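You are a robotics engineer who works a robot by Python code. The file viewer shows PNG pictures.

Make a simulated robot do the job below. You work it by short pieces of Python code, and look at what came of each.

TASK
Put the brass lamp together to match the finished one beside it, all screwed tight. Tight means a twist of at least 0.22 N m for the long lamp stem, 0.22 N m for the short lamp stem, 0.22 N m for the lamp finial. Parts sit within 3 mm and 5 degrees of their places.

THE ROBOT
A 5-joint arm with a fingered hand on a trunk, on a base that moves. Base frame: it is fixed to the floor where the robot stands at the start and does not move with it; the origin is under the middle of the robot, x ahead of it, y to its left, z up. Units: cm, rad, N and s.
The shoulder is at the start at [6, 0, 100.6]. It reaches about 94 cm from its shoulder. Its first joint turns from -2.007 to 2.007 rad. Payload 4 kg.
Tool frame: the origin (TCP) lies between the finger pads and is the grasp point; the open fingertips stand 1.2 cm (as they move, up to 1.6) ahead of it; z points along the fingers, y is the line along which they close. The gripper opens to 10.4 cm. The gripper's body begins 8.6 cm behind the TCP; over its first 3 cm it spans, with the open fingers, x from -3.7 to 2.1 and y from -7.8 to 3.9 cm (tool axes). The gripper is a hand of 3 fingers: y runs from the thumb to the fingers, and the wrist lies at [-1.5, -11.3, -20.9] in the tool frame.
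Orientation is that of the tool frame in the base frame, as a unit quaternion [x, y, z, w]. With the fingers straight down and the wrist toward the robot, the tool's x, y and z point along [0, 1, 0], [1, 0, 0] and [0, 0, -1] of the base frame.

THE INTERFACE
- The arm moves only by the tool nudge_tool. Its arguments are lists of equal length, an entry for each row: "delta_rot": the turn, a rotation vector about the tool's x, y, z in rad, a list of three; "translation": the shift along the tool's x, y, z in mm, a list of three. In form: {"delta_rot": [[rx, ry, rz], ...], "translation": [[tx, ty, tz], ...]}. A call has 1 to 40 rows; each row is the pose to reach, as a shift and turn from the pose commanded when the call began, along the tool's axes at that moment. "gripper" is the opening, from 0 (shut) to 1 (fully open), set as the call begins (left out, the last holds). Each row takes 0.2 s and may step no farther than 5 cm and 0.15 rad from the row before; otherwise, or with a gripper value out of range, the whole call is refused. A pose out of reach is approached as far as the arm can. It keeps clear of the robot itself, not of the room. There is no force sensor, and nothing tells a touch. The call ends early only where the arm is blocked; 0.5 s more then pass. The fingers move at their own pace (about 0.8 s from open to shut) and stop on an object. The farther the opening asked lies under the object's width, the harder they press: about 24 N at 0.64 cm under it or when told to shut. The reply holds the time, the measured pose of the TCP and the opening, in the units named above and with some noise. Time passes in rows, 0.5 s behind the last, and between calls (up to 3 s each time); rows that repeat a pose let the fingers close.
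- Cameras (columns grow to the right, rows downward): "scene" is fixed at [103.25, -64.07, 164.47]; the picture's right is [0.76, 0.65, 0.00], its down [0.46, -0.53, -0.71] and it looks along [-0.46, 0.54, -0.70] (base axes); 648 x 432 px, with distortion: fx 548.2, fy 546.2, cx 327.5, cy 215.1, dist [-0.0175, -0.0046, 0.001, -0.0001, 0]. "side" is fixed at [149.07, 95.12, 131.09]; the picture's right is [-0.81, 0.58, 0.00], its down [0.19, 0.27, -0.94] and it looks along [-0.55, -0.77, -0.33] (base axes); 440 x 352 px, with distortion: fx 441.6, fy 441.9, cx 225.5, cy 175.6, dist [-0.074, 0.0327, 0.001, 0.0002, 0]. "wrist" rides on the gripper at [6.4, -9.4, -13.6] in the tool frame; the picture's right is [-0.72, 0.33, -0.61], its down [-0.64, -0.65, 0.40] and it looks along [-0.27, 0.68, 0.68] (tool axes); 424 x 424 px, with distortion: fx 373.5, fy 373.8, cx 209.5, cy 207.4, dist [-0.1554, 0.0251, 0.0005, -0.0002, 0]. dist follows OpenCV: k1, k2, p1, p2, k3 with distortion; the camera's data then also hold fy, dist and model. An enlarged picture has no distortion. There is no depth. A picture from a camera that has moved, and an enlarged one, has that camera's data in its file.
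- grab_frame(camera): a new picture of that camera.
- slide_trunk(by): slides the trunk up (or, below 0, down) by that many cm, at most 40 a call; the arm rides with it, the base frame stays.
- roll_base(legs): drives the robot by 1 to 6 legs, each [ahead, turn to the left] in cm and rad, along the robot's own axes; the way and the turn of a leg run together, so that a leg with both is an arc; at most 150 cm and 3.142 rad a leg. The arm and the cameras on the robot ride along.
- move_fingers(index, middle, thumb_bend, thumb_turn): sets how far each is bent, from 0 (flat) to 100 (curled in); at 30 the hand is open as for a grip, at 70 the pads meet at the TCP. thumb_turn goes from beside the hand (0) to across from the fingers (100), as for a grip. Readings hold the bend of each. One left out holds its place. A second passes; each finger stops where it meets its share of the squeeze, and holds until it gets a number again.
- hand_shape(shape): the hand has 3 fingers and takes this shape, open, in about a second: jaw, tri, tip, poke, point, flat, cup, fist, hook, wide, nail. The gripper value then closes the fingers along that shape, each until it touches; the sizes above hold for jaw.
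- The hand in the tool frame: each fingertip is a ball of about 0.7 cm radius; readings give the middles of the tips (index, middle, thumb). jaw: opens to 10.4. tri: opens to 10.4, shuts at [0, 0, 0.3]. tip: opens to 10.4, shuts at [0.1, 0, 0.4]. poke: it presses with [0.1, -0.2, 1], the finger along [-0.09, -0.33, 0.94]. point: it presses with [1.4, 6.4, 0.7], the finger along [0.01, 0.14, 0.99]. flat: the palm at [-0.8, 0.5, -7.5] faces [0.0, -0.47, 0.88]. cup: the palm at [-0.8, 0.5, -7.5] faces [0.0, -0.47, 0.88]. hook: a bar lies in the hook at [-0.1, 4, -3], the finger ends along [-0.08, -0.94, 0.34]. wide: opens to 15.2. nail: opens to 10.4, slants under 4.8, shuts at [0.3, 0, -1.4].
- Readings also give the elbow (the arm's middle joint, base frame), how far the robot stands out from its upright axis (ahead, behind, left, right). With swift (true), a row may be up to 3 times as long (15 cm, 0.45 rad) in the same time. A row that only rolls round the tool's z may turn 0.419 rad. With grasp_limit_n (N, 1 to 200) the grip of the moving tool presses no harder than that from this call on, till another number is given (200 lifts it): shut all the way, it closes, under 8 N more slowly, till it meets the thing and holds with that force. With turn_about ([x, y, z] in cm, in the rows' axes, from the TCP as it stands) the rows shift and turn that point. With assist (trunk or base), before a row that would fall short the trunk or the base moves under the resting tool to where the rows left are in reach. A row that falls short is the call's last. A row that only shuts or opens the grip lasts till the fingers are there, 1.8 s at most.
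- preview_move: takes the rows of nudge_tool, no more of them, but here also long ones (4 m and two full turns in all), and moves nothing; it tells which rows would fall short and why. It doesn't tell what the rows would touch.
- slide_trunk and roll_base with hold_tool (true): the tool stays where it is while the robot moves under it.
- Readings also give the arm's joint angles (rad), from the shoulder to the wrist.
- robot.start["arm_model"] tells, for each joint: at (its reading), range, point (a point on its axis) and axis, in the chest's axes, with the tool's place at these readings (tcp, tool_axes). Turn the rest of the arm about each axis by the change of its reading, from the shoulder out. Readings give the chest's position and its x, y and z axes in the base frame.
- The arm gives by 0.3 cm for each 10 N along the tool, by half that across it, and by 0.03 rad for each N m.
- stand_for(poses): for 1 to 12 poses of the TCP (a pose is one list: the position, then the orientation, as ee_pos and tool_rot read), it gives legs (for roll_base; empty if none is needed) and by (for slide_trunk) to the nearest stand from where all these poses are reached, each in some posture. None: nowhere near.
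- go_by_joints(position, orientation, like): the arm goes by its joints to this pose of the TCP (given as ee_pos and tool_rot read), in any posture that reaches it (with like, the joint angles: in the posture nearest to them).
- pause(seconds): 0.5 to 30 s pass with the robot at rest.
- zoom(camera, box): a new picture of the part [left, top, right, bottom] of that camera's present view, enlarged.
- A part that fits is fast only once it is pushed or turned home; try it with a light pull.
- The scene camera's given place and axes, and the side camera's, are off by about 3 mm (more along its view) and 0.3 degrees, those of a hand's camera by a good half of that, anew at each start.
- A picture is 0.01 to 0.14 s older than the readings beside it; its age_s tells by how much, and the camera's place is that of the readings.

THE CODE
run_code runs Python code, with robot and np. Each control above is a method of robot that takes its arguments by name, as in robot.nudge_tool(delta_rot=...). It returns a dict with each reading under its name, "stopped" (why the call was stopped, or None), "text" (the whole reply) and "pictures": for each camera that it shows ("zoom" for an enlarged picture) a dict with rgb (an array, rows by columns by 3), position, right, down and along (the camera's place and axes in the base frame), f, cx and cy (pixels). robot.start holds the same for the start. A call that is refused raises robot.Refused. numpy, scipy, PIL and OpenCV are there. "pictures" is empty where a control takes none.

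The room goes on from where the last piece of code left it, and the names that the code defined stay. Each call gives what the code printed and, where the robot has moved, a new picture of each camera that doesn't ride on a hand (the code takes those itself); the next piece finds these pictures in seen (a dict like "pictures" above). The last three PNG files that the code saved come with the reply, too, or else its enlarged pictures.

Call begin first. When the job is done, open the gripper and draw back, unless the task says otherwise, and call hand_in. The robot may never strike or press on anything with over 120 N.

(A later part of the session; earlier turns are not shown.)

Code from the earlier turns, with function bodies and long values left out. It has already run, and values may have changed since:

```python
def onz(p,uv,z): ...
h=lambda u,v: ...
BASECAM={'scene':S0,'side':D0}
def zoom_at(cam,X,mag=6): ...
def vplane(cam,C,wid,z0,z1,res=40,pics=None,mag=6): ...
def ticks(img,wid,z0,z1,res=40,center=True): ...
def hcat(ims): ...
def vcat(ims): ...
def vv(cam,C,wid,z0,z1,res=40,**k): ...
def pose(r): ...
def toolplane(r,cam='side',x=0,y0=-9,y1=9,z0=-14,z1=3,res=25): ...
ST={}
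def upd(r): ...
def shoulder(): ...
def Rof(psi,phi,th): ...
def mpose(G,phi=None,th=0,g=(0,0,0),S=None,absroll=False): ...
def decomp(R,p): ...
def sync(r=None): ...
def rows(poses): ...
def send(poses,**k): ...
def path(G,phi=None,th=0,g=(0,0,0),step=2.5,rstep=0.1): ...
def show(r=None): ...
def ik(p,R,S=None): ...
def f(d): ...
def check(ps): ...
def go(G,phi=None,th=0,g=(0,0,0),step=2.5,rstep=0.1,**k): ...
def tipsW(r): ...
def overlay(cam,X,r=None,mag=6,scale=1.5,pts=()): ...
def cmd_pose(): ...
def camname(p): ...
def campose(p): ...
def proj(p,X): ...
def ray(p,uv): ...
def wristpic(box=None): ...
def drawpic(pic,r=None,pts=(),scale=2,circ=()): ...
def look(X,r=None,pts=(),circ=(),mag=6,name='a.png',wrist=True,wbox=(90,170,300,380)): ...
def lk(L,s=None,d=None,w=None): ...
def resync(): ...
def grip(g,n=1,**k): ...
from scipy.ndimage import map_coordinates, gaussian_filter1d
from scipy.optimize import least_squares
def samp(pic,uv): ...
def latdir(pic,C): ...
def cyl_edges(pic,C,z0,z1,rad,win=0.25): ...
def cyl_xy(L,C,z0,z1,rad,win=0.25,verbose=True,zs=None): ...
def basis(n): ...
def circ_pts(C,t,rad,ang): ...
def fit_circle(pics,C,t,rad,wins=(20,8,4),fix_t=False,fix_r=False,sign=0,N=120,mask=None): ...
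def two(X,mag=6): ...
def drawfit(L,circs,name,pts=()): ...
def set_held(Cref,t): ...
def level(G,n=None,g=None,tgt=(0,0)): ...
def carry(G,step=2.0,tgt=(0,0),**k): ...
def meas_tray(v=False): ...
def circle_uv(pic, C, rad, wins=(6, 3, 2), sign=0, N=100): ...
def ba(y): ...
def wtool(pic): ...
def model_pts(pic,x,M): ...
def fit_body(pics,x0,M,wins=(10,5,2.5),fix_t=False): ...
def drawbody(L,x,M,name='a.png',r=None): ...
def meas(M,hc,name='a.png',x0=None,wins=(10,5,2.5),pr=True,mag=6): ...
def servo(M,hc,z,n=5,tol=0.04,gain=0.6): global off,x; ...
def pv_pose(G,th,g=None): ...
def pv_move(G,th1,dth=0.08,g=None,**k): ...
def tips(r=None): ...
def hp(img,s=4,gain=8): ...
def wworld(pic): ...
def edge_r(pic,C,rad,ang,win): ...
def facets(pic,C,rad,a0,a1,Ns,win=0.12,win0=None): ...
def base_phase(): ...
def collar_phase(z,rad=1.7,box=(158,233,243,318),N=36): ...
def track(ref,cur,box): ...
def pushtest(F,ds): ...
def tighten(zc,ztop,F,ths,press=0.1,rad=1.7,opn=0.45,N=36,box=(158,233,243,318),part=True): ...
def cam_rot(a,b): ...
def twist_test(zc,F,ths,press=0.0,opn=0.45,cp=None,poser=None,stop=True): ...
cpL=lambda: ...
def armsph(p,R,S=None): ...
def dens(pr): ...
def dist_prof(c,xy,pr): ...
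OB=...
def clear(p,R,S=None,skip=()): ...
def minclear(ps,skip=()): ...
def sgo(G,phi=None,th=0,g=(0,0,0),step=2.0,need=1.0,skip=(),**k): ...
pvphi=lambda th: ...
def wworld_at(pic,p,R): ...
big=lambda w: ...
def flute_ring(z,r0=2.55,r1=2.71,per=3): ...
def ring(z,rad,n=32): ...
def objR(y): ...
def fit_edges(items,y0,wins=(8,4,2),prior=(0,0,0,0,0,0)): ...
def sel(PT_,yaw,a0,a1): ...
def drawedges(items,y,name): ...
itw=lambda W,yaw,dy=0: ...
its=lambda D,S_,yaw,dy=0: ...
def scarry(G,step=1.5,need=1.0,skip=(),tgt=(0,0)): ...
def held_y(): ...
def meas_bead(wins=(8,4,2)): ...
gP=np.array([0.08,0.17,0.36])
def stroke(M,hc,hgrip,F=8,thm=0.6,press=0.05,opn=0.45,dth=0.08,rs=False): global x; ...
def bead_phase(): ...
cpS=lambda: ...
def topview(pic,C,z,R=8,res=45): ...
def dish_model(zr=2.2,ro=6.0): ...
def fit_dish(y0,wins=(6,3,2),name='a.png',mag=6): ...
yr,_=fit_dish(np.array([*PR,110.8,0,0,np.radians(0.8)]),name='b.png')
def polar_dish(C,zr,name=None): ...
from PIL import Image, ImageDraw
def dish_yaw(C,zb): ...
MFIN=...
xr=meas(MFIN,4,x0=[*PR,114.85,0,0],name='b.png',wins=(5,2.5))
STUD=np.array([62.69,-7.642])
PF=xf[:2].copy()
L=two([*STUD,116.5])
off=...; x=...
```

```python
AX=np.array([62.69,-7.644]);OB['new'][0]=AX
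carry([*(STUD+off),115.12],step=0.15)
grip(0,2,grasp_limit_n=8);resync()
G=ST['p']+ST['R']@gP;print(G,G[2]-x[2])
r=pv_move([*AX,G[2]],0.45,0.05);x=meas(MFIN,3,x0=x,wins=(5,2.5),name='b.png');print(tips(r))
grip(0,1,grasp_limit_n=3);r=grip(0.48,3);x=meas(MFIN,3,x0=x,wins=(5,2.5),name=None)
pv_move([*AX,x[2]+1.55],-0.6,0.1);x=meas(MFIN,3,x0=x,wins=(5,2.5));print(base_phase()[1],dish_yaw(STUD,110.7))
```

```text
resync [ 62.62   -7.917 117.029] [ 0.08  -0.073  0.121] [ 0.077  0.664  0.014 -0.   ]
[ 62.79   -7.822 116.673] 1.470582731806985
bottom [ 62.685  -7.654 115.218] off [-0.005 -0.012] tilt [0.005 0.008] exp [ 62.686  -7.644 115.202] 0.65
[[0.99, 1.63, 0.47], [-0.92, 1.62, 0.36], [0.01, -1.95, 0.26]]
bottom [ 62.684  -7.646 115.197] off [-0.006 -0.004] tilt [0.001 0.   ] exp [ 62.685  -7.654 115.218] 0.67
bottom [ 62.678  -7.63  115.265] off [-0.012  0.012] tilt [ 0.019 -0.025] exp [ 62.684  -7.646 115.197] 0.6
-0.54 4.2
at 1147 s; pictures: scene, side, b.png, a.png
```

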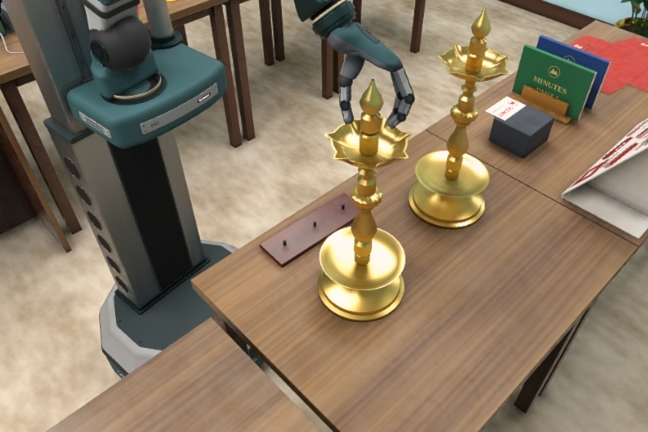

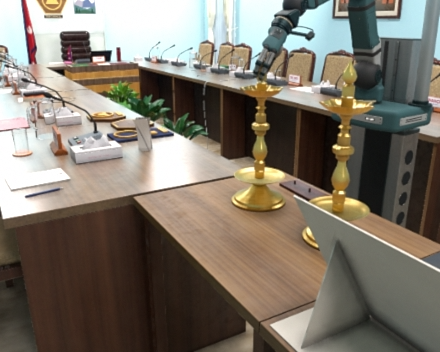

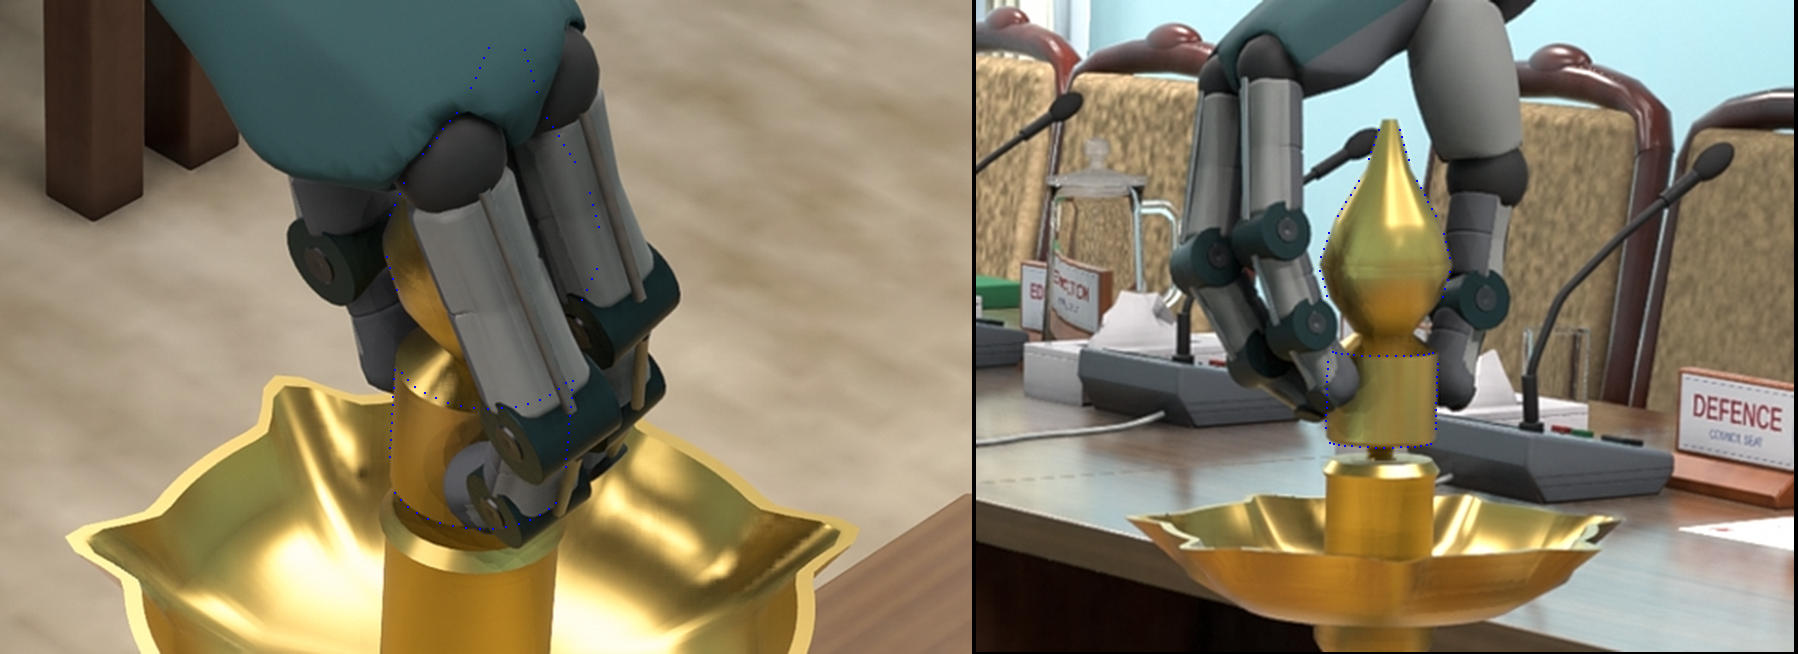

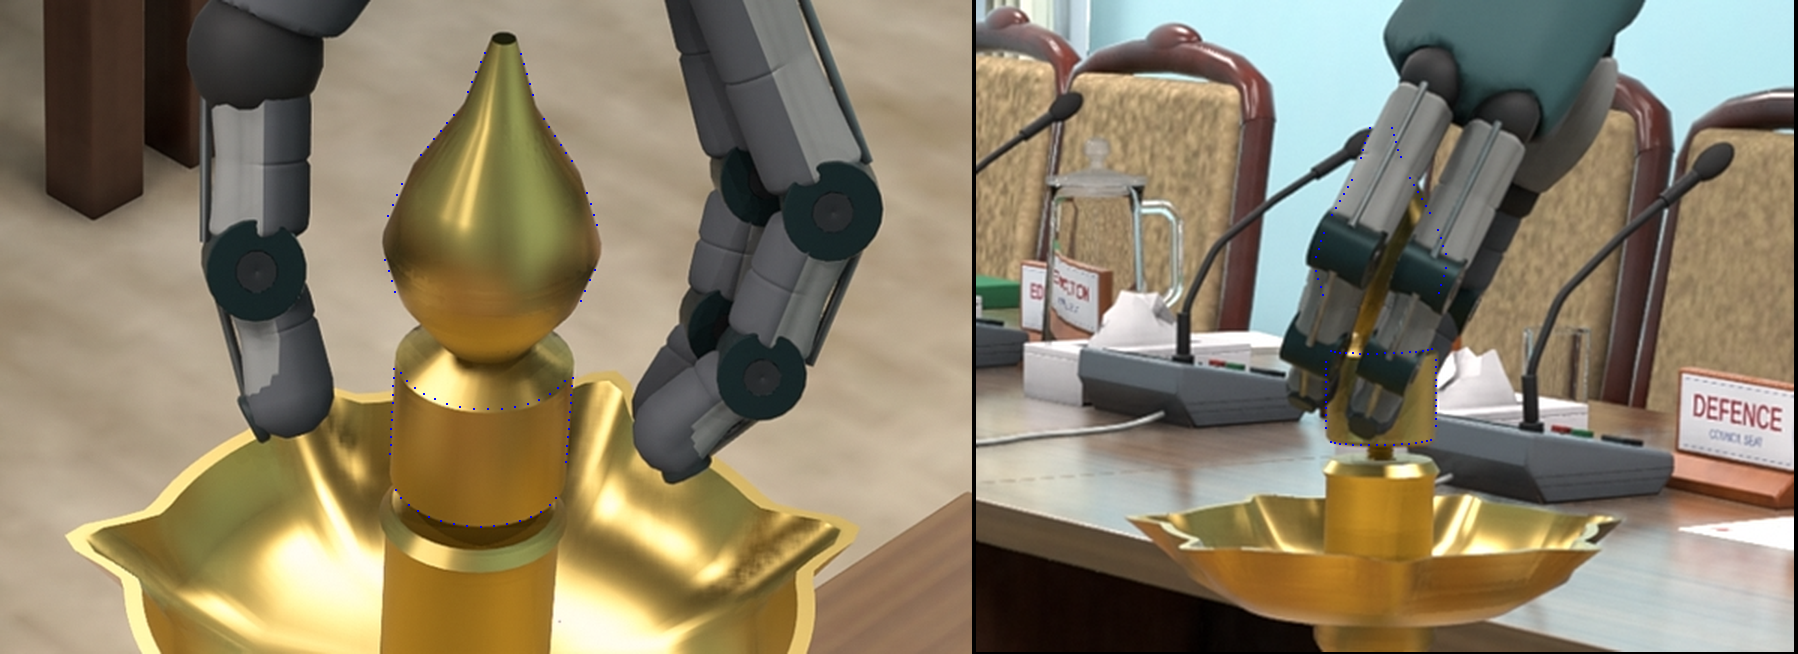

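```python
FX=np.array([62.685,-7.645])
def fin_z(z0,wins=(5,2.5),name=None):
    pic=zoom_at('scene',np.array([*FX,z0+3.5]),6);z=z0;lat=0.;e=np.array([0.76,0.65,0.])
    M={'cones':[(0.05,1.49,2.35,1.49),(3.75,1.53,4.6,1.78),(5.8,1.40,7.0,0.69)],'circles':[(0,1.49,'front'),(2.42,1.49,'front')]}
    X=lambda v:np.array([*(FX+v[1]*e[:2]),v[0],0,0]);v=np.array([z0,0.])
    for win in wins:
        Pp,T=model_pts(pic,X(v),M);uv=proj(pic,Pp);tg=proj(pic,Pp+.01*T)-uv;nr=np.stack([tg[:,1],-tg[:,0]],1);nr/=np.linalg.norm(nr,axis=1)[:,None]
        s=np.arange(-win-2,win+2.01,0.25);g=np.linalg.norm(gaussian_filter1d(samp(pic,uv[:,None]+s[None,:,None]*nr[:,None]),3,axis=1,order=1),axis=2);g[:,np.abs(s)>win]=0
        i=np.clip(g.argmax(1),1,len(s)-2);k=np.arange(len(i));a,b,c=g[k,i-1],g[k,i],g[k,i+1];ss=s[i]+0.25*np.clip(.5*(a-c)/(a-2*b+c-1e-9),-.5,.5)
        q=uv+ss[:,None]*nr;ok=b>1.0;P0=Pp-X(v)[:3]
        v=least_squares(lambda u:np.sum((proj(pic,P0+X(u)[:3])-q)*nr,1)[ok],v,loss='cauchy',f_scale=.5).x
    if name: drawbody({'scene':pic},X(v),M,name)
    return v
ZL=[]
def fstroke(F=8,thm=0.6,rs=False,hg=1.55):
    global zf
    grip(0.48,2)
    if rs: resync()
    pv_move([*AX,zf+hg],-thm,0.12)
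    v=fin_z(zf);zf=v[0];ZL.append(zf)
    r0=grip(0,3,grasp_limit_n=F);r1=pv_move([*AX,zf+hg-0.05],thm,0.08)
    print('z before %.3f lat %.3f'%tuple(v),tips(r0),tips(r1),'q6',r1['joint angles'][6],r1['stopped'])
zf=115.2
for i in range(4): fstroke()
x=meas(MFIN,3,x0=[*FX,zf,0,0],wins=(5,2.5));print(base_phase()[1])
```

```text
z before 115.181 lat 0.003 [[0.75, 1.83, 0.4], [-0.92, 1.69, 0.34], [-0.01, -1.96, 0.29]] [[0.98, 1.9, 0.44], [-0.92, 1.69, 0.34], [-0.1, -1.86, 0.25]] q6 0.6 None
z before 115.169 lat 0.004 [[0.94, 1.83, 0.38], [-0.89, 1.75, 0.44], [0.01, -2.04, 0.28]] [[0.82, 1.93, 0.38], [-0.89, 1.75, 0.44], [-0.1, -2.02, 0.28]] q6 0.6 None
z before 115.150 lat 0.004 [[0.95, 1.91, 0.35], [-0.83, 1.83, 0.36], [0.01, -2.05, 0.32]] [[0.85, 1.76, 0.49], [-0.93, 1.67, 0.37], [0.01, -2.05, 0.32]] q6 0.599 None
z before 115.197 lat 0.003 [[0.77, 1.97, 0.45], [-0.81, 1.76, 0.43], [0.04, -1.97, 0.24]] [[0.96, 1.9, 0.43], [-0.85, 1.68, 0.3], [0.04, -1.97, 0.24]] q6 0.599 None
bottom [ 62.696  -7.651 115.158] off [ 0.006 -0.009] tilt [-0.004 -0.002] exp [ 62.685  -7.645 115.197] 0.57
-0.58
at 1182 s; pictures: scene, side, a.png
```

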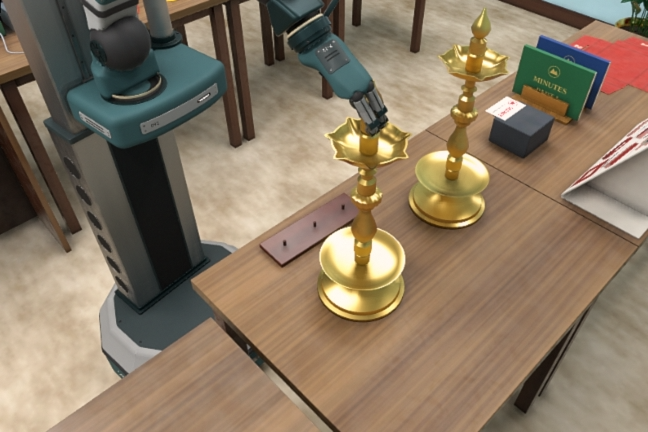

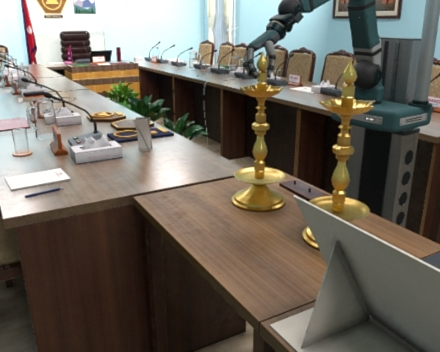

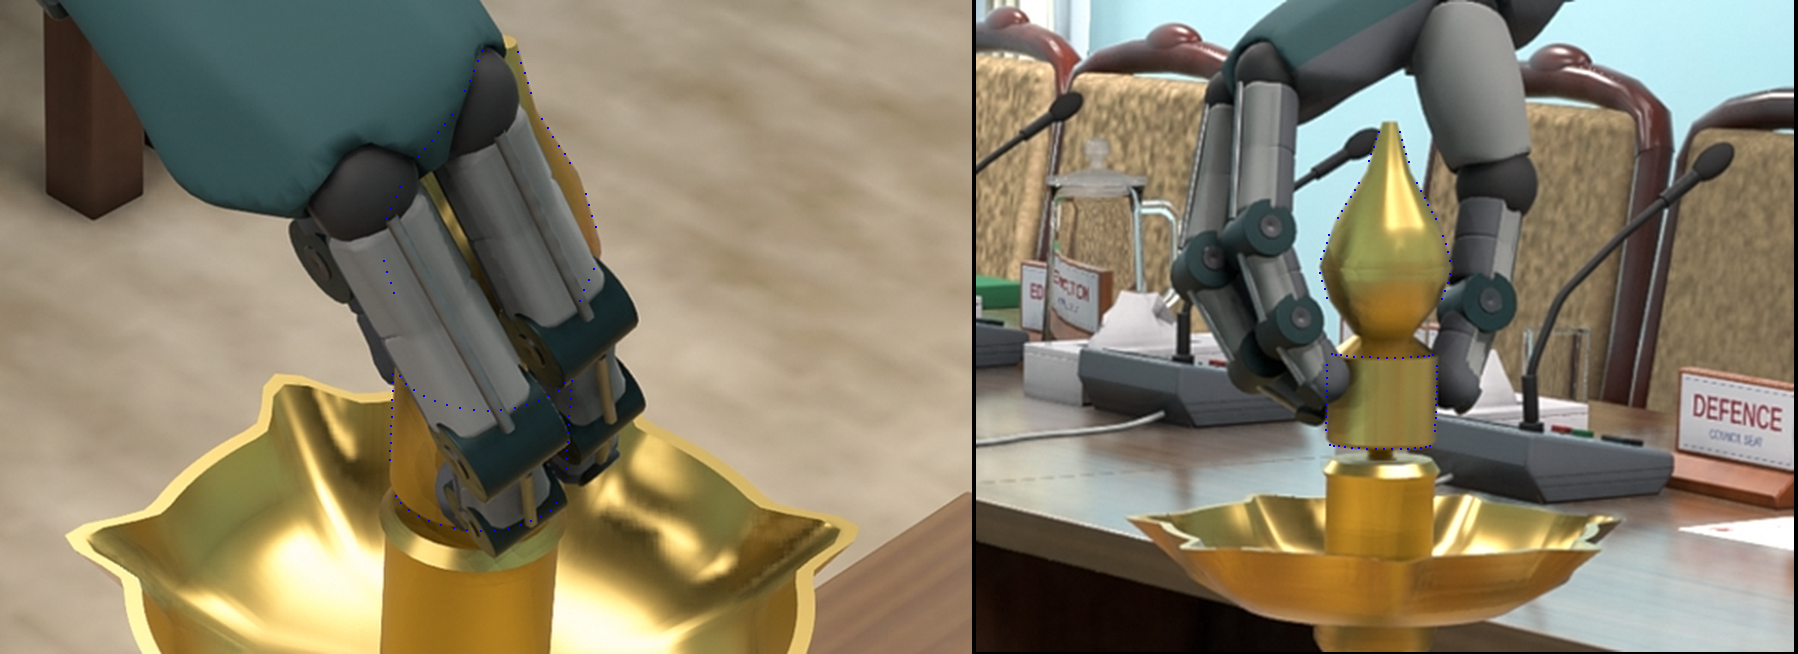

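```python
def vedge(cam,C,z,win=0.2,lat0=-0.12,lat1=0.12,pic=None):
    pic=pic or zoom_at(cam,np.array([*C,z]),6);o,_=campose(pic);u=o[:2]-np.array(C);u/=np.linalg.norm(u);w=np.array([-u[1],u[0]])
    zs=np.arange(z-win-0.1,z+win+0.1,0.005);ls=np.linspace(lat0,lat1,9)
    P=np.stack([np.broadcast_to(C[0]+ls[None]*w[0],(len(zs),9)),np.broadcast_to(C[1]+ls[None]*w[1],(len(zs),9)),np.broadcast_to(zs[:,None],(len(zs),9))],-1)
    im=samp(pic,proj(pic,P.reshape(-1,3)).reshape(len(zs),9,2)).mean(1);g=np.linalg.norm(gaussian_filter1d(im,4,axis=0,order=1),axis=1);g[np.abs(zs-z)>win]=0
    i=g.argmax();k=slice(max(i-5,0),i+6);return float((zs[k]*g[k]**2).sum()/(g[k]**2).sum())
tipz=lambda:vedge('side',FX,zf+8.47)-8.47
print('ref',vedge('side',xr[:2],123.3)-8.47,'now',tipz())
def fstroke(F=8,thm=0.6,rs=False,hg=1.55):
    global zf
    grip(0.48,2)
    if rs: resync()
    pv_move([*AX,zf+hg],-thm,0.12)
    v=fin_z(zf)
    r0=grip(0,3,grasp_limit_n=F);r1=pv_move([*AX,zf+hg-0.05],thm,0.08)
    zf=tipz();ZL.append(zf)
    print('scene z before %.3f lat %.3f'%tuple(v),'side z after %.3f'%zf,tips(r0),tips(r1),'q6',r1['joint angles'][6],r1['stopped'])
zf=tipz()
for i in range(8): fstroke(rs=(i%4==0))
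print(base_phase()[1])
hcat([vv('side',FX,6,112.5,124.5,60),vv('side',xr[:2],6,112.5,124.5,60)]).save('b.png')
```

```text
ref 114.83066816522742 now 115.13673526927643
resync [ 62.467  -7.815 116.95 ] [0.033 0.095 0.13 ] [0.048 0.74  0.599 0.001]
scene z before 115.181 lat 0.004 side z after 115.127 [[0.9, 1.81, 0.35], [-0.89, 1.84, 0.39], [0.01, -1.96, 0.38]] [[0.98, 1.82, 0.55], [-0.99, 1.67, 0.28], [0.01, -1.96, 0.38]] q6 0.6 None
scene z before 115.152 lat 0.006 side z after 115.111 [[0.92, 1.76, 0.35], [-0.8, 1.78, 0.54], [0.02, -2.1, 0.32]] [[0.88, 1.86, 0.4], [-0.86, 1.7, 0.4], [0.09, -1.99, 0.26]] q6 0.602 None
scene z before 115.135 lat 0.003 side z after 115.105 [[0.85, 1.81, 0.42], [-0.77, 1.8, 0.35], [-0.01, -2.05, 0.31]] [[0.85, 1.81, 0.42], [-0.91, 1.82, 0.42], [-0.01, -2.05, 0.31]] q6 0.6 None
scene z before 115.117 lat 0.002 side z after 115.075 [[0.81, 1.92, 0.44], [-0.93, 1.89, 0.36], [0.01, -1.96, 0.27]] [[0.98, 1.94, 0.41], [-0.76, 1.84, 0.38], [0.01, -1.96, 0.27]] q6 0.6 None
resync [ 62.457  -7.744 116.965] [ 0.073 -0.096 -0.015] [ 0.049  0.74   0.6   -0.   ]
scene z before 115.097 lat 0.003 side z after 115.065 [[0.96, 1.94, 0.35], [-0.81, 1.83, 0.38], [-0.02, -1.93, 0.37]] [[1.06, 1.8, 0.35], [-0.88, 1.73, 0.4], [-0.09, -1.89, 0.29]] q6 0.6 None
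scene z before 115.081 lat 0.002 side z after 115.034 [[0.88, 1.82, 0.46], [-0.81, 1.95, 0.36], [0.09, -2.0, 0.27]] [[1.05, 1.73, 0.46], [-0.82, 1.75, 0.3], [0.09, -2.0, 0.27]] q6 0.595 None
scene z before 115.067 lat 0.005 side z after 115.034 [[0.87, 1.93, 0.42], [-0.86, 1.9, 0.41], [0.07, -2.03, 0.35]] [[0.78, 1.96, 0.43], [-0.92, 1.77, 0.35], [0.01, -1.91, 0.35]] q6 0.599 None
scene z before 115.048 lat 0.003 side z after 115.013 [[0.93, 1.76, 0.36], [-0.95, 1.67, 0.43], [-0.01, -2.07, 0.33]] [[0.93, 1.76, 0.36], [-0.95, 1.67, 0.43], [-0.13, -2.02, 0.26]] q6 0.599 None
-0.58
at 1261 s; pictures: scene, side, b.png
```

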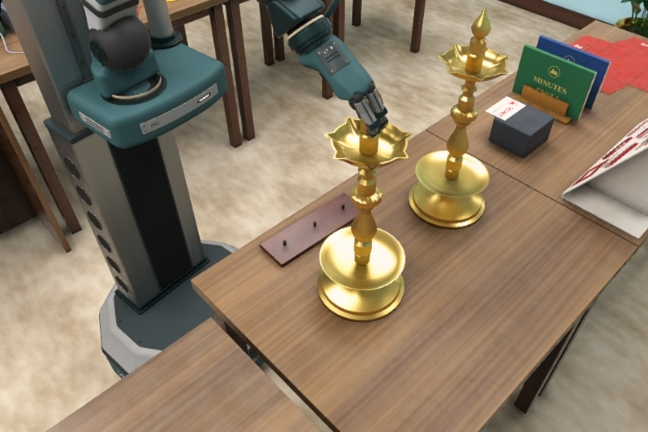

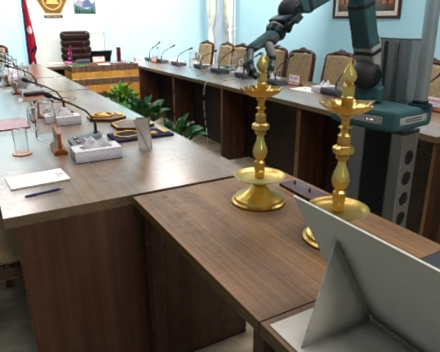

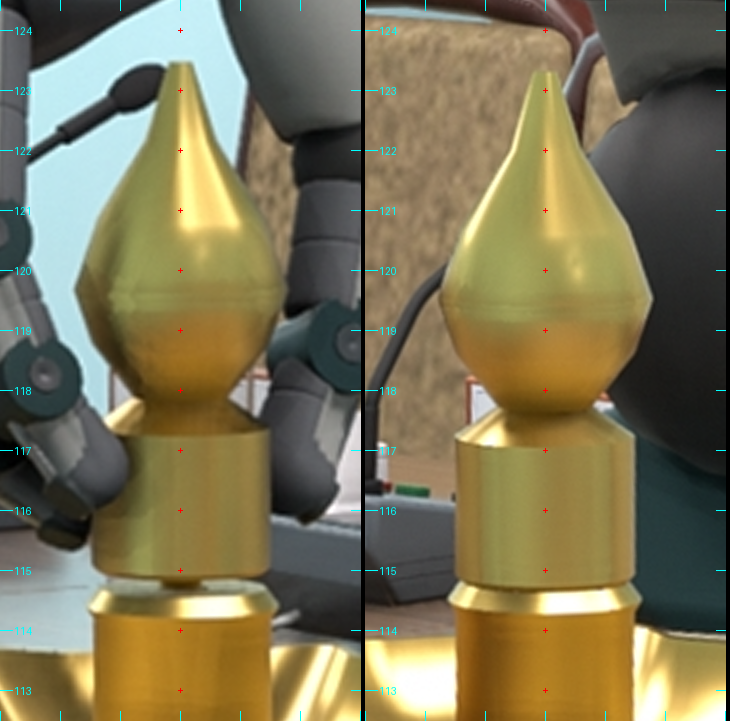

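```python
for i in range(13): fstroke(rs=(i%4==0))
print(base_phase()[1],dish_yaw(STUD,110.7))
hcat([vv('side',FX,6,112.5,124.5,60),vv('side',xr[:2],6,112.5,124.5,60)]).save('b.png')
```

```text
resync [ 62.469  -7.767 116.835] [-0.049 -0.023  0.015] [ 0.05  0.74  0.6  -0.  ]
scene z before 115.030 lat 0.004 side z after 114.979 [[0.94, 1.85, 0.47], [-0.86, 1.77, 0.43], [0.01, -2.04, 0.32]] [[0.96, 1.7, 0.39], [-0.82, 1.71, 0.31], [-0.03, -1.99, 0.12]] q6 0.602 None
scene z before 115.016 lat -0.001 side z after 114.959 [[0.9, 1.85, 0.42], [-0.88, 1.78, 0.38], [-0.01, -2.1, 0.3]] [[0.9, 1.85, 0.42], [-0.93, 1.68, 0.33], [0.09, -2.01, 0.3]] q6 0.599 None
scene z before 115.001 lat -0.000 side z after 114.939 [[0.91, 1.92, 0.46], [-0.83, 1.69, 0.38], [0.08, -1.99, 0.3]] [[0.82, 1.88, 0.39], [-0.81, 1.71, 0.45], [0.08, -1.99, 0.3]] q6 0.597 None
scene z before 114.987 lat 0.001 side z after 114.940 [[0.8, 1.9, 0.43], [-0.9, 1.87, 0.36], [0.07, -2.07, 0.28]] [[0.9, 1.86, 0.37], [-0.93, 1.71, 0.32], [0.07, -2.07, 0.28]] q6 0.597 None
resync [ 62.428  -7.859 116.758] [0.042 0.129 0.022] [0.048 0.74  0.599 0.001]
scene z before 114.973 lat -0.000 side z after 114.939 [[0.88, 1.97, 0.39], [-0.9, 1.9, 0.38], [-0.07, -1.97, 0.29]] [[0.85, 1.81, 0.43], [-1.01, 1.85, 0.31], [0.01, -2.0, 0.32]] q6 0.6 None
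scene z before 114.957 lat -0.000 side z after 114.914 [[0.87, 1.82, 0.44], [-0.77, 1.69, 0.37], [-0.02, -1.96, 0.22]] [[0.92, 1.75, 0.55], [-0.78, 1.74, 0.43], [-0.12, -1.99, 0.39]] q6 0.597 None
scene z before 114.885 lat -0.001 side z after 114.874 [[0.86, 1.87, 0.42], [-0.9, 1.84, 0.38], [0.08, -2.04, 0.32]] [[0.8, 1.73, 0.58], [-0.91, 1.79, 0.34], [0.08, -2.04, 0.32]] q6 0.6 None
scene z before 114.808 lat -0.005 side z after 114.869 [[0.91, 1.83, 0.4], [-0.91, 1.66, 0.37], [0.04, -2.05, 0.26]] [[0.91, 1.83, 0.4], [-0.88, 1.66, 0.29], [0.09, -1.95, 0.35]] q6 0.6 None
resync [ 62.465  -7.753 116.741] [-0.105  0.083 -0.011] [0.05 0.74 0.6  0.  ]
scene z before 114.791 lat 0.000 side z after 114.839 [[0.9, 1.77, 0.47], [-0.91, 1.91, 0.46], [-0.05, -2.01, 0.27]] [[0.9, 1.77, 0.47], [-0.94, 1.74, 0.3], [-0.05, -2.01, 0.27]] q6 0.597 None
scene z before 114.769 lat -0.002 side z after 114.824 [[0.85, 1.85, 0.44], [-0.9, 1.78, 0.38], [0.04, -1.97, 0.22]] [[0.75, 1.81, 0.42], [-0.75, 1.92, 0.35], [0.04, -1.97, 0.22]] q6 0.602 None
scene z before 114.771 lat -0.004 side z after 114.819 [[0.81, 1.85, 0.45], [-0.9, 1.74, 0.39], [-0.05, -1.98, 0.35]] [[0.88, 1.75, 0.4], [-0.87, 1.7, 0.25], [0.05, -1.99, 0.22]] q6 0.593 None
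scene z before 114.774 lat -0.003 side z after 114.819 [[0.95, 1.66, 0.55], [-0.8, 1.8, 0.33], [-0.02, -2.18, 0.27]] [[0.95, 1.66, 0.55], [-0.8, 1.8, 0.33], [0.01, -2.01, 0.31]] q6 0.6 None
resync [ 62.49   -7.77  116.597] [-0.13  -0.05   0.153] [ 0.05  0.74  0.6  -0.  ]
scene z before 114.769 lat -0.004 side z after 114.799 [[0.9, 1.82, 0.37], [-0.83, 1.95, 0.43], [-0.05, -2.12, 0.28]] [[0.98, 1.76, 0.42], [-0.88, 1.76, 0.25], [0.12, -1.95, 0.3]] q6 0.6 None
-0.59 2.2
at 1387 s; pictures: scene, side, b.png
```

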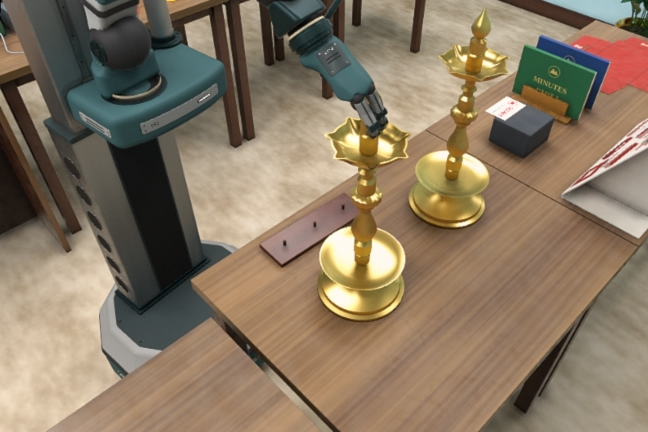

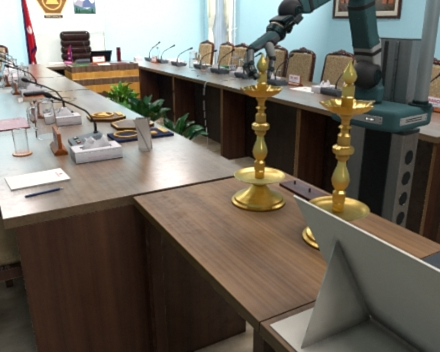

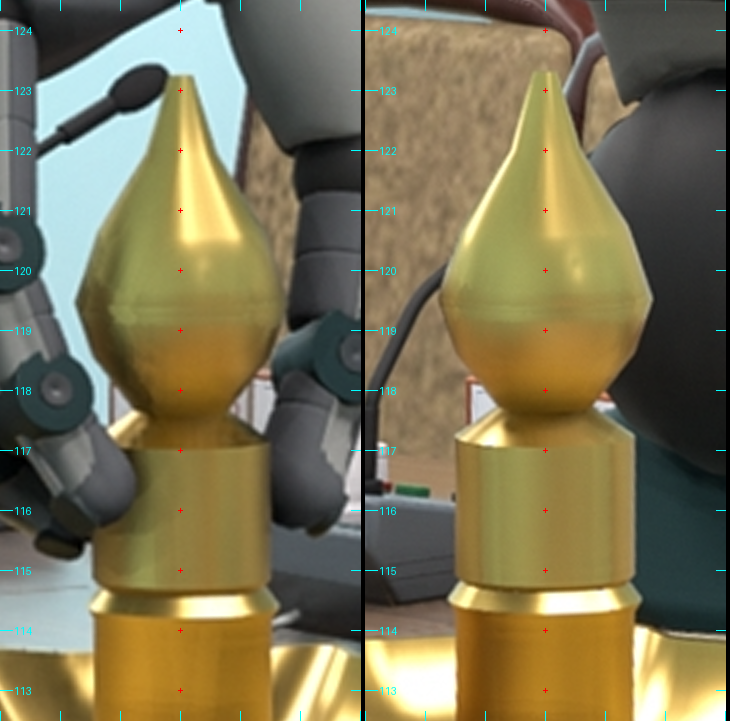

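```python
def edge_z(z,C=None):
    C=FX if C is None else C
    o=np.array(BASECAM['scene']['position'][:2]);u=(o-C)/np.linalg.norm(o-C)
    pic=zoom_at('scene',np.array([*C,z+4]),6)
    a=vedge('scene',C+1.485*u,z+2.42,0.2,-0.2,0.2,pic)-2.42
    b=vedge('scene',C-0.2*u,z+8.47,0.15,-0.06,0.06,pic)-8.47
    return round(a,3),round(b,3)
grip(0.48,2);pv_move([*AX,zf+1.55],-0.6,0.12)
print([edge_z(zf) for i in range(3)],'ref',edge_z(114.83,xr[:2]))
w=wworld(wristpic((130,200,260,330)));yaw=np.degrees(np.arctan2(ST['R'][1,1],ST['R'][0,1]));print(yaw)
drawpic(w,None,[[*(FX+1.49*np.array([np.cos(a),np.sin(a)])),zf+2.42] for a in np.radians(yaw+np.arange(0,200,20))],1,()).save('w.png')
ps=zoom_at('scene',np.array([*FX,zf+2.4]),6)
Ns=[16,20,24,28,30,32,36,40,48]
print(facets(ps,[*FX,zf+2.42],1.49,-125,15,Ns,0.05,0.2))
print(facets(w,[*FX,zf+2.42],1.49,yaw+40,yaw+180,Ns,0.05,0.3))
```

```text
[(114.71, 114.719), (114.71, 114.719), (114.71, 114.719)] ref (114.77, 114.801)
33.66850847932422
{16: (0.0002, -7.69, 0.0015), 20: (0.0002, -7.47, 0.0014), 24: (0.0001, -5.54, 0.0014), 28: (0.0002, 4.62, 0.0014), 30: (0.0001, -1.29, 0.0014), 32: (0.0005, 0.19, 0.0013), 36: (0.0009, 0.61, 0.0013), 40: (0.0005, 0.08, 0.0015), 48: (0.0004, -3.23, 0.0015)}
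{16: (0.0016, -2.17, 0.0041), 20: (0.0007, 2.99, 0.0042), 24: (0.0019, 0.98, 0.0036), 28: (0.0014, -4.57, 0.0039), 30: (0.0008, -5.85, 0.0047), 32: (0.0008, -2.29, 0.004), 36: (0.0026, 0.59, 0.0039), 40: (0.0007, 1.91, 0.0041), 48: (0.0009, -2.98, 0.0042)}
at 1391 s; pictures: scene, side, w.png
```

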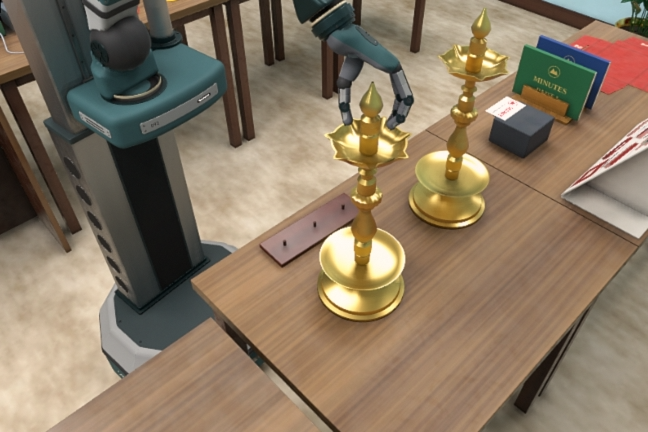

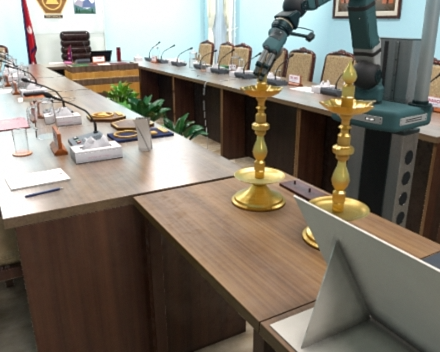

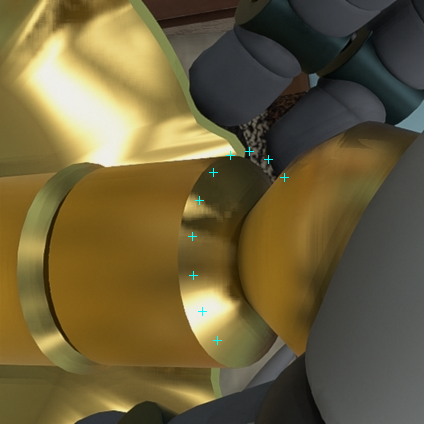

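```python
def fin_phase():
    ps=zoom_at('scene',np.array([*FX,zf+2.4]),6);a=facets(ps,[*FX,zf+2.42],1.49,-125,15,[36],0.05,0.2)[36]
    return a[:2]
def fin_phase_w():
    w=wworld(wristpic((130,200,260,330)));ST['w']=w;yaw=np.degrees(np.arctan2(ST['R'][1,1],ST['R'][0,1]))
    return facets(w,[*FX,zf+2.42],1.49,yaw+45,yaw+175,[36],0.05,0.3)[36][:2]
WP=[]
def lstroke(F=8,thm=0.6,hg=1.55):
    r0=grip(0,3,grasp_limit_n=F);r1=pv_move([*AX,zf+hg-0.05],thm,0.08);t=tipz()
    grip(0.48,2);pv_move([*AX,zf+hg],-thm,0.12)
    print('side %.3f'%t,'scene',edge_z(114.68),'phase',fin_phase(),fin_phase_w(),'base',base_phase()[1],'dish',dish_yaw(STUD,110.7),tips(r0),tips(r1),'q6',r1['joint angles'][6]);WP.append(Image.fromarray(ST['w']['rgb']))
zf=114.76
for i in range(5): lstroke()
hcat(WP[-4:]).save('w.png')
```

```text
side 114.755 scene (114.694, 114.705) phase (0.0008, 2.17) (0.0014, 2.56) base -0.6 dish 3.6 [[0.9, 1.95, 0.41], [-0.84, 1.91, 0.41], [-0.02, -1.98, 0.31]] [[0.9, 1.8, 0.47], [-0.96, 1.78, 0.23], [-0.02, -1.98, 0.31]] q6 0.6
side 114.745 scene (114.679, 114.686) phase (0.0008, -3.91) (0.0021, -4.38) base -0.59 dish 1.9 [[0.94, 1.76, 0.44], [-0.89, 1.77, 0.36], [0.0, -2.06, 0.3]] [[0.94, 1.76, 0.44], [-0.79, 1.71, 0.42], [0.0, -2.06, 0.3]] q6 0.602
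side 114.744 scene (114.66, 114.67) phase (0.001, 4.7) (0.0031, -3.02) base -0.6 dish 2.3 [[0.88, 1.79, 0.46], [-0.94, 1.8, 0.31], [0.01, -2.08, 0.3]] [[0.92, 1.81, 0.41], [-0.85, 1.8, 0.41], [0.15, -1.93, 0.29]] q6 0.604
side 114.701 scene (114.645, 114.656) phase (0.0015, -2.73) (0.0071, 4.35) base -0.62 dish 2.3 [[0.89, 1.86, 0.37], [-0.92, 1.65, 0.41], [-0.07, -2.1, 0.19]] [[0.91, 1.65, 0.39], [-0.92, 1.65, 0.41], [-0.03, -1.95, 0.23]] q6 0.602
side 114.695 scene (114.641, 114.654) phase (0.0011, -1.67) (0.0028, -1.52) base -0.61 dish -0.2 [[0.94, 1.8, 0.4], [-0.87, 1.82, 0.3], [-0.01, -2.0, 0.18]] [[0.74, 1.79, 0.39], [-0.87, 1.83, 0.41], [-0.01, -2.0, 0.18]] q6 0.597
at 1437 s; pictures: scene, side, w.png
```

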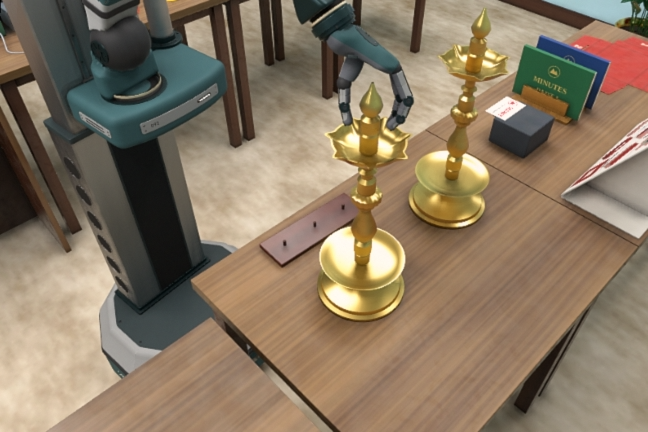

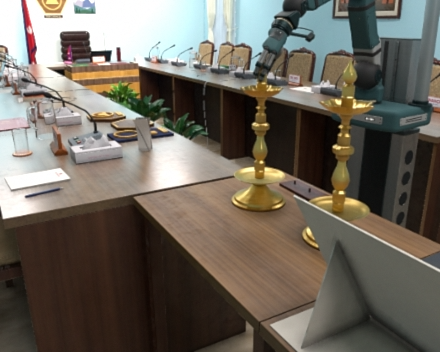

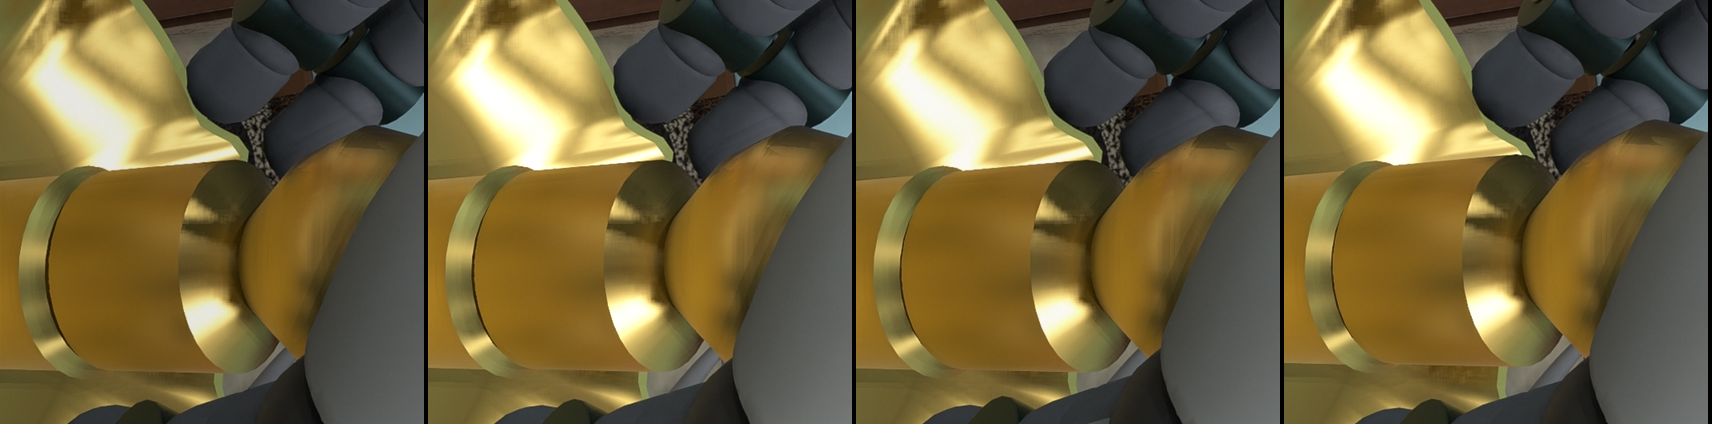

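```python
def dish_yaw2(C=None,zb=110.69,show_=False):
    C=STUD if C is None else C
    im=polar_dish(C,zb+2.2).astype(float);out=[]
    rows=[int((r-4.5)/0.025) for r in np.arange(6.15,6.7,0.05)]
    # mirror symmetry of each spout about its centre line
    g=np.linalg.norm(gaussian_filter1d(im,1.0,axis=1,order=1,mode='wrap'),axis=2);g=np.sqrt(g[rows])
    for k in (0,1,3,4,5,6):
        c0=k*360/7;cs=np.arange(-14,14,0.1);d=np.arange(1.5,9,0.25);sc=[]
        for c in cs:
            a=np.array([np.interp((c0+c+d)%360,np.arange(720)/2,row,period=360) for row in g]);b=np.array([np.interp((c0+c-d)%360,np.arange(720)/2,row,period=360) for row in g])
            sc.append((a*b).sum()/np.sqrt((a*a).sum()*(b*b).sum())*np.sqrt(a.mean()*b.mean()))
        out.append(round(float(cs[np.argmax(sc)]),1))
    return out
A=polar_dish(yr[:2],yr[2]+2.2);B=polar_dish(STUD,112.89)
print('ref',dish_yaw2(yr[:2],yr[2]),'new',dish_yaw2())
lstroke();print('new',dish_yaw2())
Cc=polar_dish(STUD,112.89)
im=Image.fromarray(np.vstack([A[30:130],B[30:130],Cc[30:130]])).resize((1440,600));d=ImageDraw.Draw(im)
for k in range(7): d.line([((1+k*360/7)*4,0),((1+k*360/7)*4,600)],fill='red')
im.save('a.png')
```

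```text
ref [0.7, -0.5, 0.3, -0.6, 0.8, 0.8] new [1.1, -1.3, -8.4, 1.3, 1.0, -12.9]
side 114.690 scene (114.641, 114.654) phase (0.001, 4.35) (0.0016, 3.36) base -0.63 dish -0.5 [[0.9, 1.85, 0.47], [-0.85, 1.79, 0.42], [0.0, -2.03, 0.26]] [[0.8, 1.7, 0.43], [-0.86, 1.84, 0.38], [0.0, -2.03, 0.26]] q6 0.599
new [0.7, -1.3, -8.6, 1.0, 0.7, -13.0]
at 1447 s; pictures: scene, side, a.png
```

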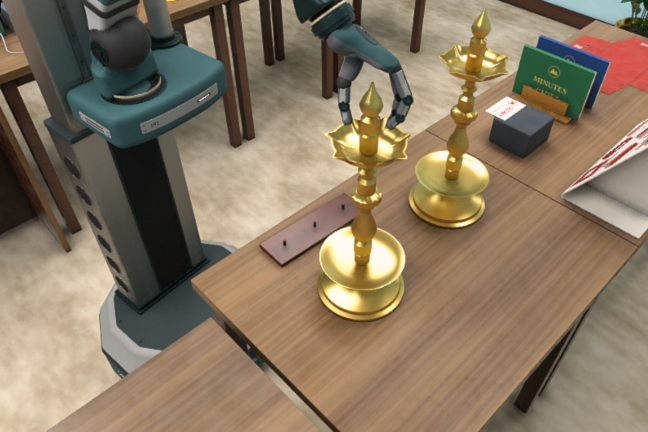

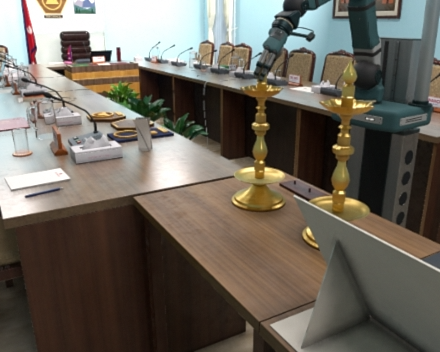

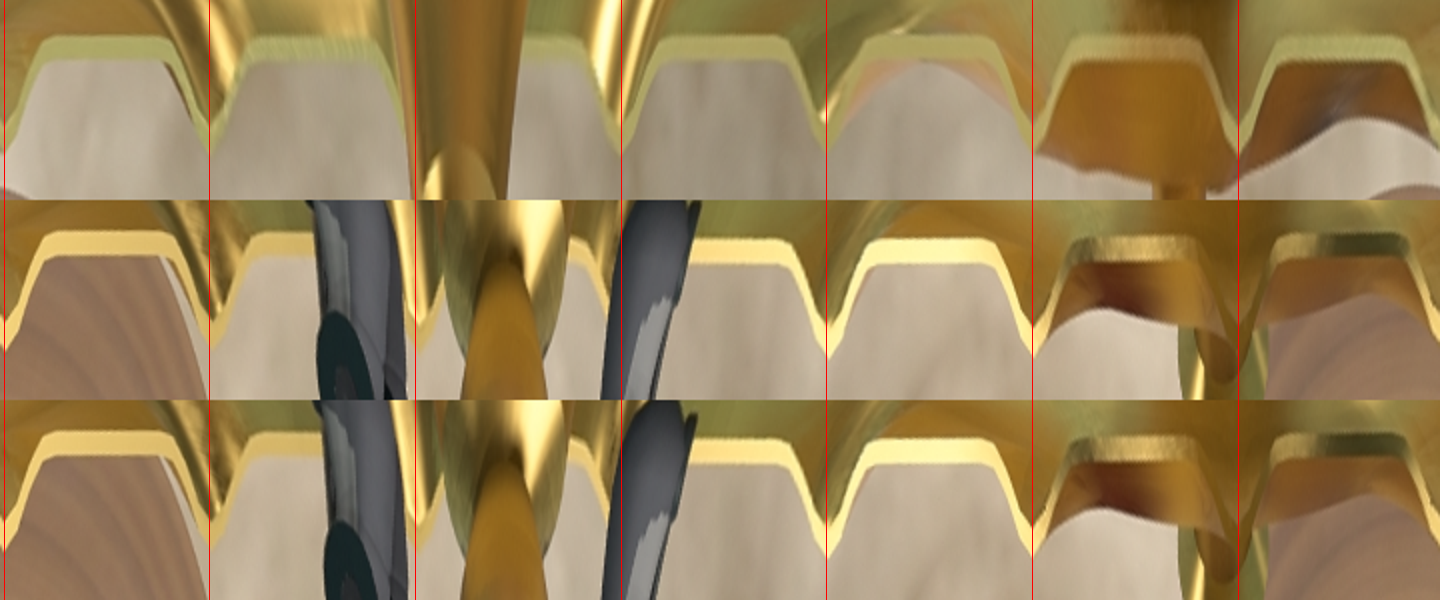

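```python
zf=114.70;resync()
cp=lambda:(fin_phase()[1],edge_z(114.66)[0])
out=twist_test(zf+1.5,24,np.arange(-0.64,0.01,0.04),cp=cp)
x=meas(MFIN,3,x0=[*FX,zf,0,0],wins=(5,2.5));print(dish_yaw2())
```

```text
resync [ 62.551  -7.619 116.67 ] [-0.031  0.039  0.07 ] [ 0.121  0.74  -0.599 -0.001]
before: base -0.63 part (4.38, 114.641)
th -0.64 give mrad [-3.2 -2.4 -0.9] -> twist -0.03 Nm n 80 dq6 0.000 base -0.62 part (3.59, 114.626) [[0.89, 1.76, 0.39], [-0.71, 1.67, 0.41], [0.06, -2.01, 0.26]]
th -0.60 give mrad [-1.9 -2.7  1.9] -> twist 0.06 Nm n 71 dq6 -0.001 base -0.63 part (3.37, 114.626) [[0.89, 1.76, 0.39], [-0.71, 1.67, 0.41], [0.06, -2.01, 0.26]]
th -0.56 give mrad [-0.2  1.3  0.9] -> twist 0.03 Nm n 68 dq6 0.000 base -0.63 part (2.51, 114.629) [[0.82, 1.68, 0.42], [-0.71, 1.67, 0.41], [-0.05, -1.88, 0.29]]
th -0.52 give mrad [ 2.7 -4.2 -0. ] -> twist -0.00 Nm n 138 dq6 0.002 base -0.62 part (3.38, 114.629) [[0.82, 1.68, 0.42], [-0.71, 1.67, 0.41], [-0.05, -1.88, 0.29]]
th -0.48 give mrad [-0.5 -2.1  5.2] -> twist 0.17 Nm n 87 dq6 -0.002 base -0.61 part (3.02, 114.63) [[0.82, 1.68, 0.42], [-0.71, 1.67, 0.41], [-0.05, -1.88, 0.29]]
th -0.44 give mrad [-1.  -1.3  4. ] -> twist 0.13 Nm n 88 dq6 -0.003 base -0.61 part (2.38, 114.629) [[0.82, 1.68, 0.42], [-0.84, 1.74, 0.32], [-0.18, -1.9, 0.28]]
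th -0.40 give mrad [ 1.7 -3.1  0.7] -> twist 0.02 Nm n 72 dq6 -0.002 base -0.63 part (0.23, 114.629) [[0.82, 1.68, 0.42], [-0.82, 1.61, 0.29], [-0.06, -1.91, 0.31]]
th -0.36 give mrad [-3.  -2.5  4.5] -> twist 0.15 Nm n 121 dq6 -0.007 base -0.63 part (0.43, 114.63) [[1.07, 1.69, 0.4], [-0.82, 1.61, 0.29], [-0.06, -1.91, 0.31]]
th -0.32 give mrad [-5.4 -1.8  8.9] -> twist 0.30 Nm n 82 dq6 -0.009 base -0.61 part (-1.15, 114.631) [[1.07, 1.69, 0.4], [-0.82, 1.61, 0.29], [-0.06, -1.91, 0.31]]
th -0.28 give mrad [-7.8  1.1 11.9] -> twist 0.40 Nm n 95 dq6 -0.015 base -0.6 part (-2.19, 114.634) [[1.07, 1.69, 0.4], [-0.82, 1.61, 0.29], [-0.06, -1.91, 0.31]]
th -0.24 give mrad [-5.1  0.5  9.5] -> twist 0.32 Nm n 105 dq6 -0.011 base -0.61 part (4.9, 114.634) [[1.07, 1.69, 0.4], [-0.82, 1.61, 0.29], [-0.09, -1.91, 0.28]]
th -0.20 give mrad [-3.5 -3.7  7.8] -> twist 0.26 Nm n 96 dq6 -0.008 base -0.6 part (3.57, 114.635) [[1.07, 1.69, 0.4], [-0.82, 1.61, 0.29], [-0.09, -1.91, 0.28]]
th -0.16 give mrad [-3.9 -4.7  6.5] -> twist 0.22 Nm n 112 dq6 -0.009 base -0.64 part (0.87, 114.635) [[0.97, 1.77, 0.42], [-0.82, 1.61, 0.29], [-0.09, -1.91, 0.28]]
th -0.12 give mrad [-4.1  3.3  6.8] -> twist 0.23 Nm n 126 dq6 -0.005 base -0.62 part (-2.49, 114.636) [[0.81, 1.8, 0.41], [-0.93, 1.59, 0.26], [-0.09, -1.91, 0.28]]
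th -0.08 give mrad [-9.  -3.1 13.7] -> twist 0.46 Nm n 101 dq6 -0.014 base -0.63 part (-2.82, 114.634) [[0.81, 1.65, 0.39], [-0.93, 1.59, 0.26], [-0.09, -1.91, 0.28]]
th -0.04 give mrad [-5.4  3.9  8.6] -> twist 0.29 Nm n 138 dq6 -0.008 base -0.64 part (4.57, 114.635) [[0.8, 1.83, 0.46], [-0.93, 1.59, 0.26], [-0.09, -1.91, 0.28]]
th 0.00 give mrad [-3.6  0.7  5.8] -> twist 0.19 Nm n 179 dq6 -0.007 base -0.64 part (3.13, 114.635) [[0.8, 1.83, 0.46], [-0.8, 1.63, 0.3], [-0.09, -1.91, 0.28]]
released: give [ 0.1  0.7 -0.5] base -0.65 part (4.05, 114.646)
bottom [ 62.664  -7.626 114.686] off [-0.026  0.016] tilt [-0.001 -0.   ] exp [ 62.685  -7.645 114.7  ] 0.62
[0.1, -1.6, -1.2, 0.2, -0.1, -13.7]
at 1478 s; pictures: scene, side, a.png
```

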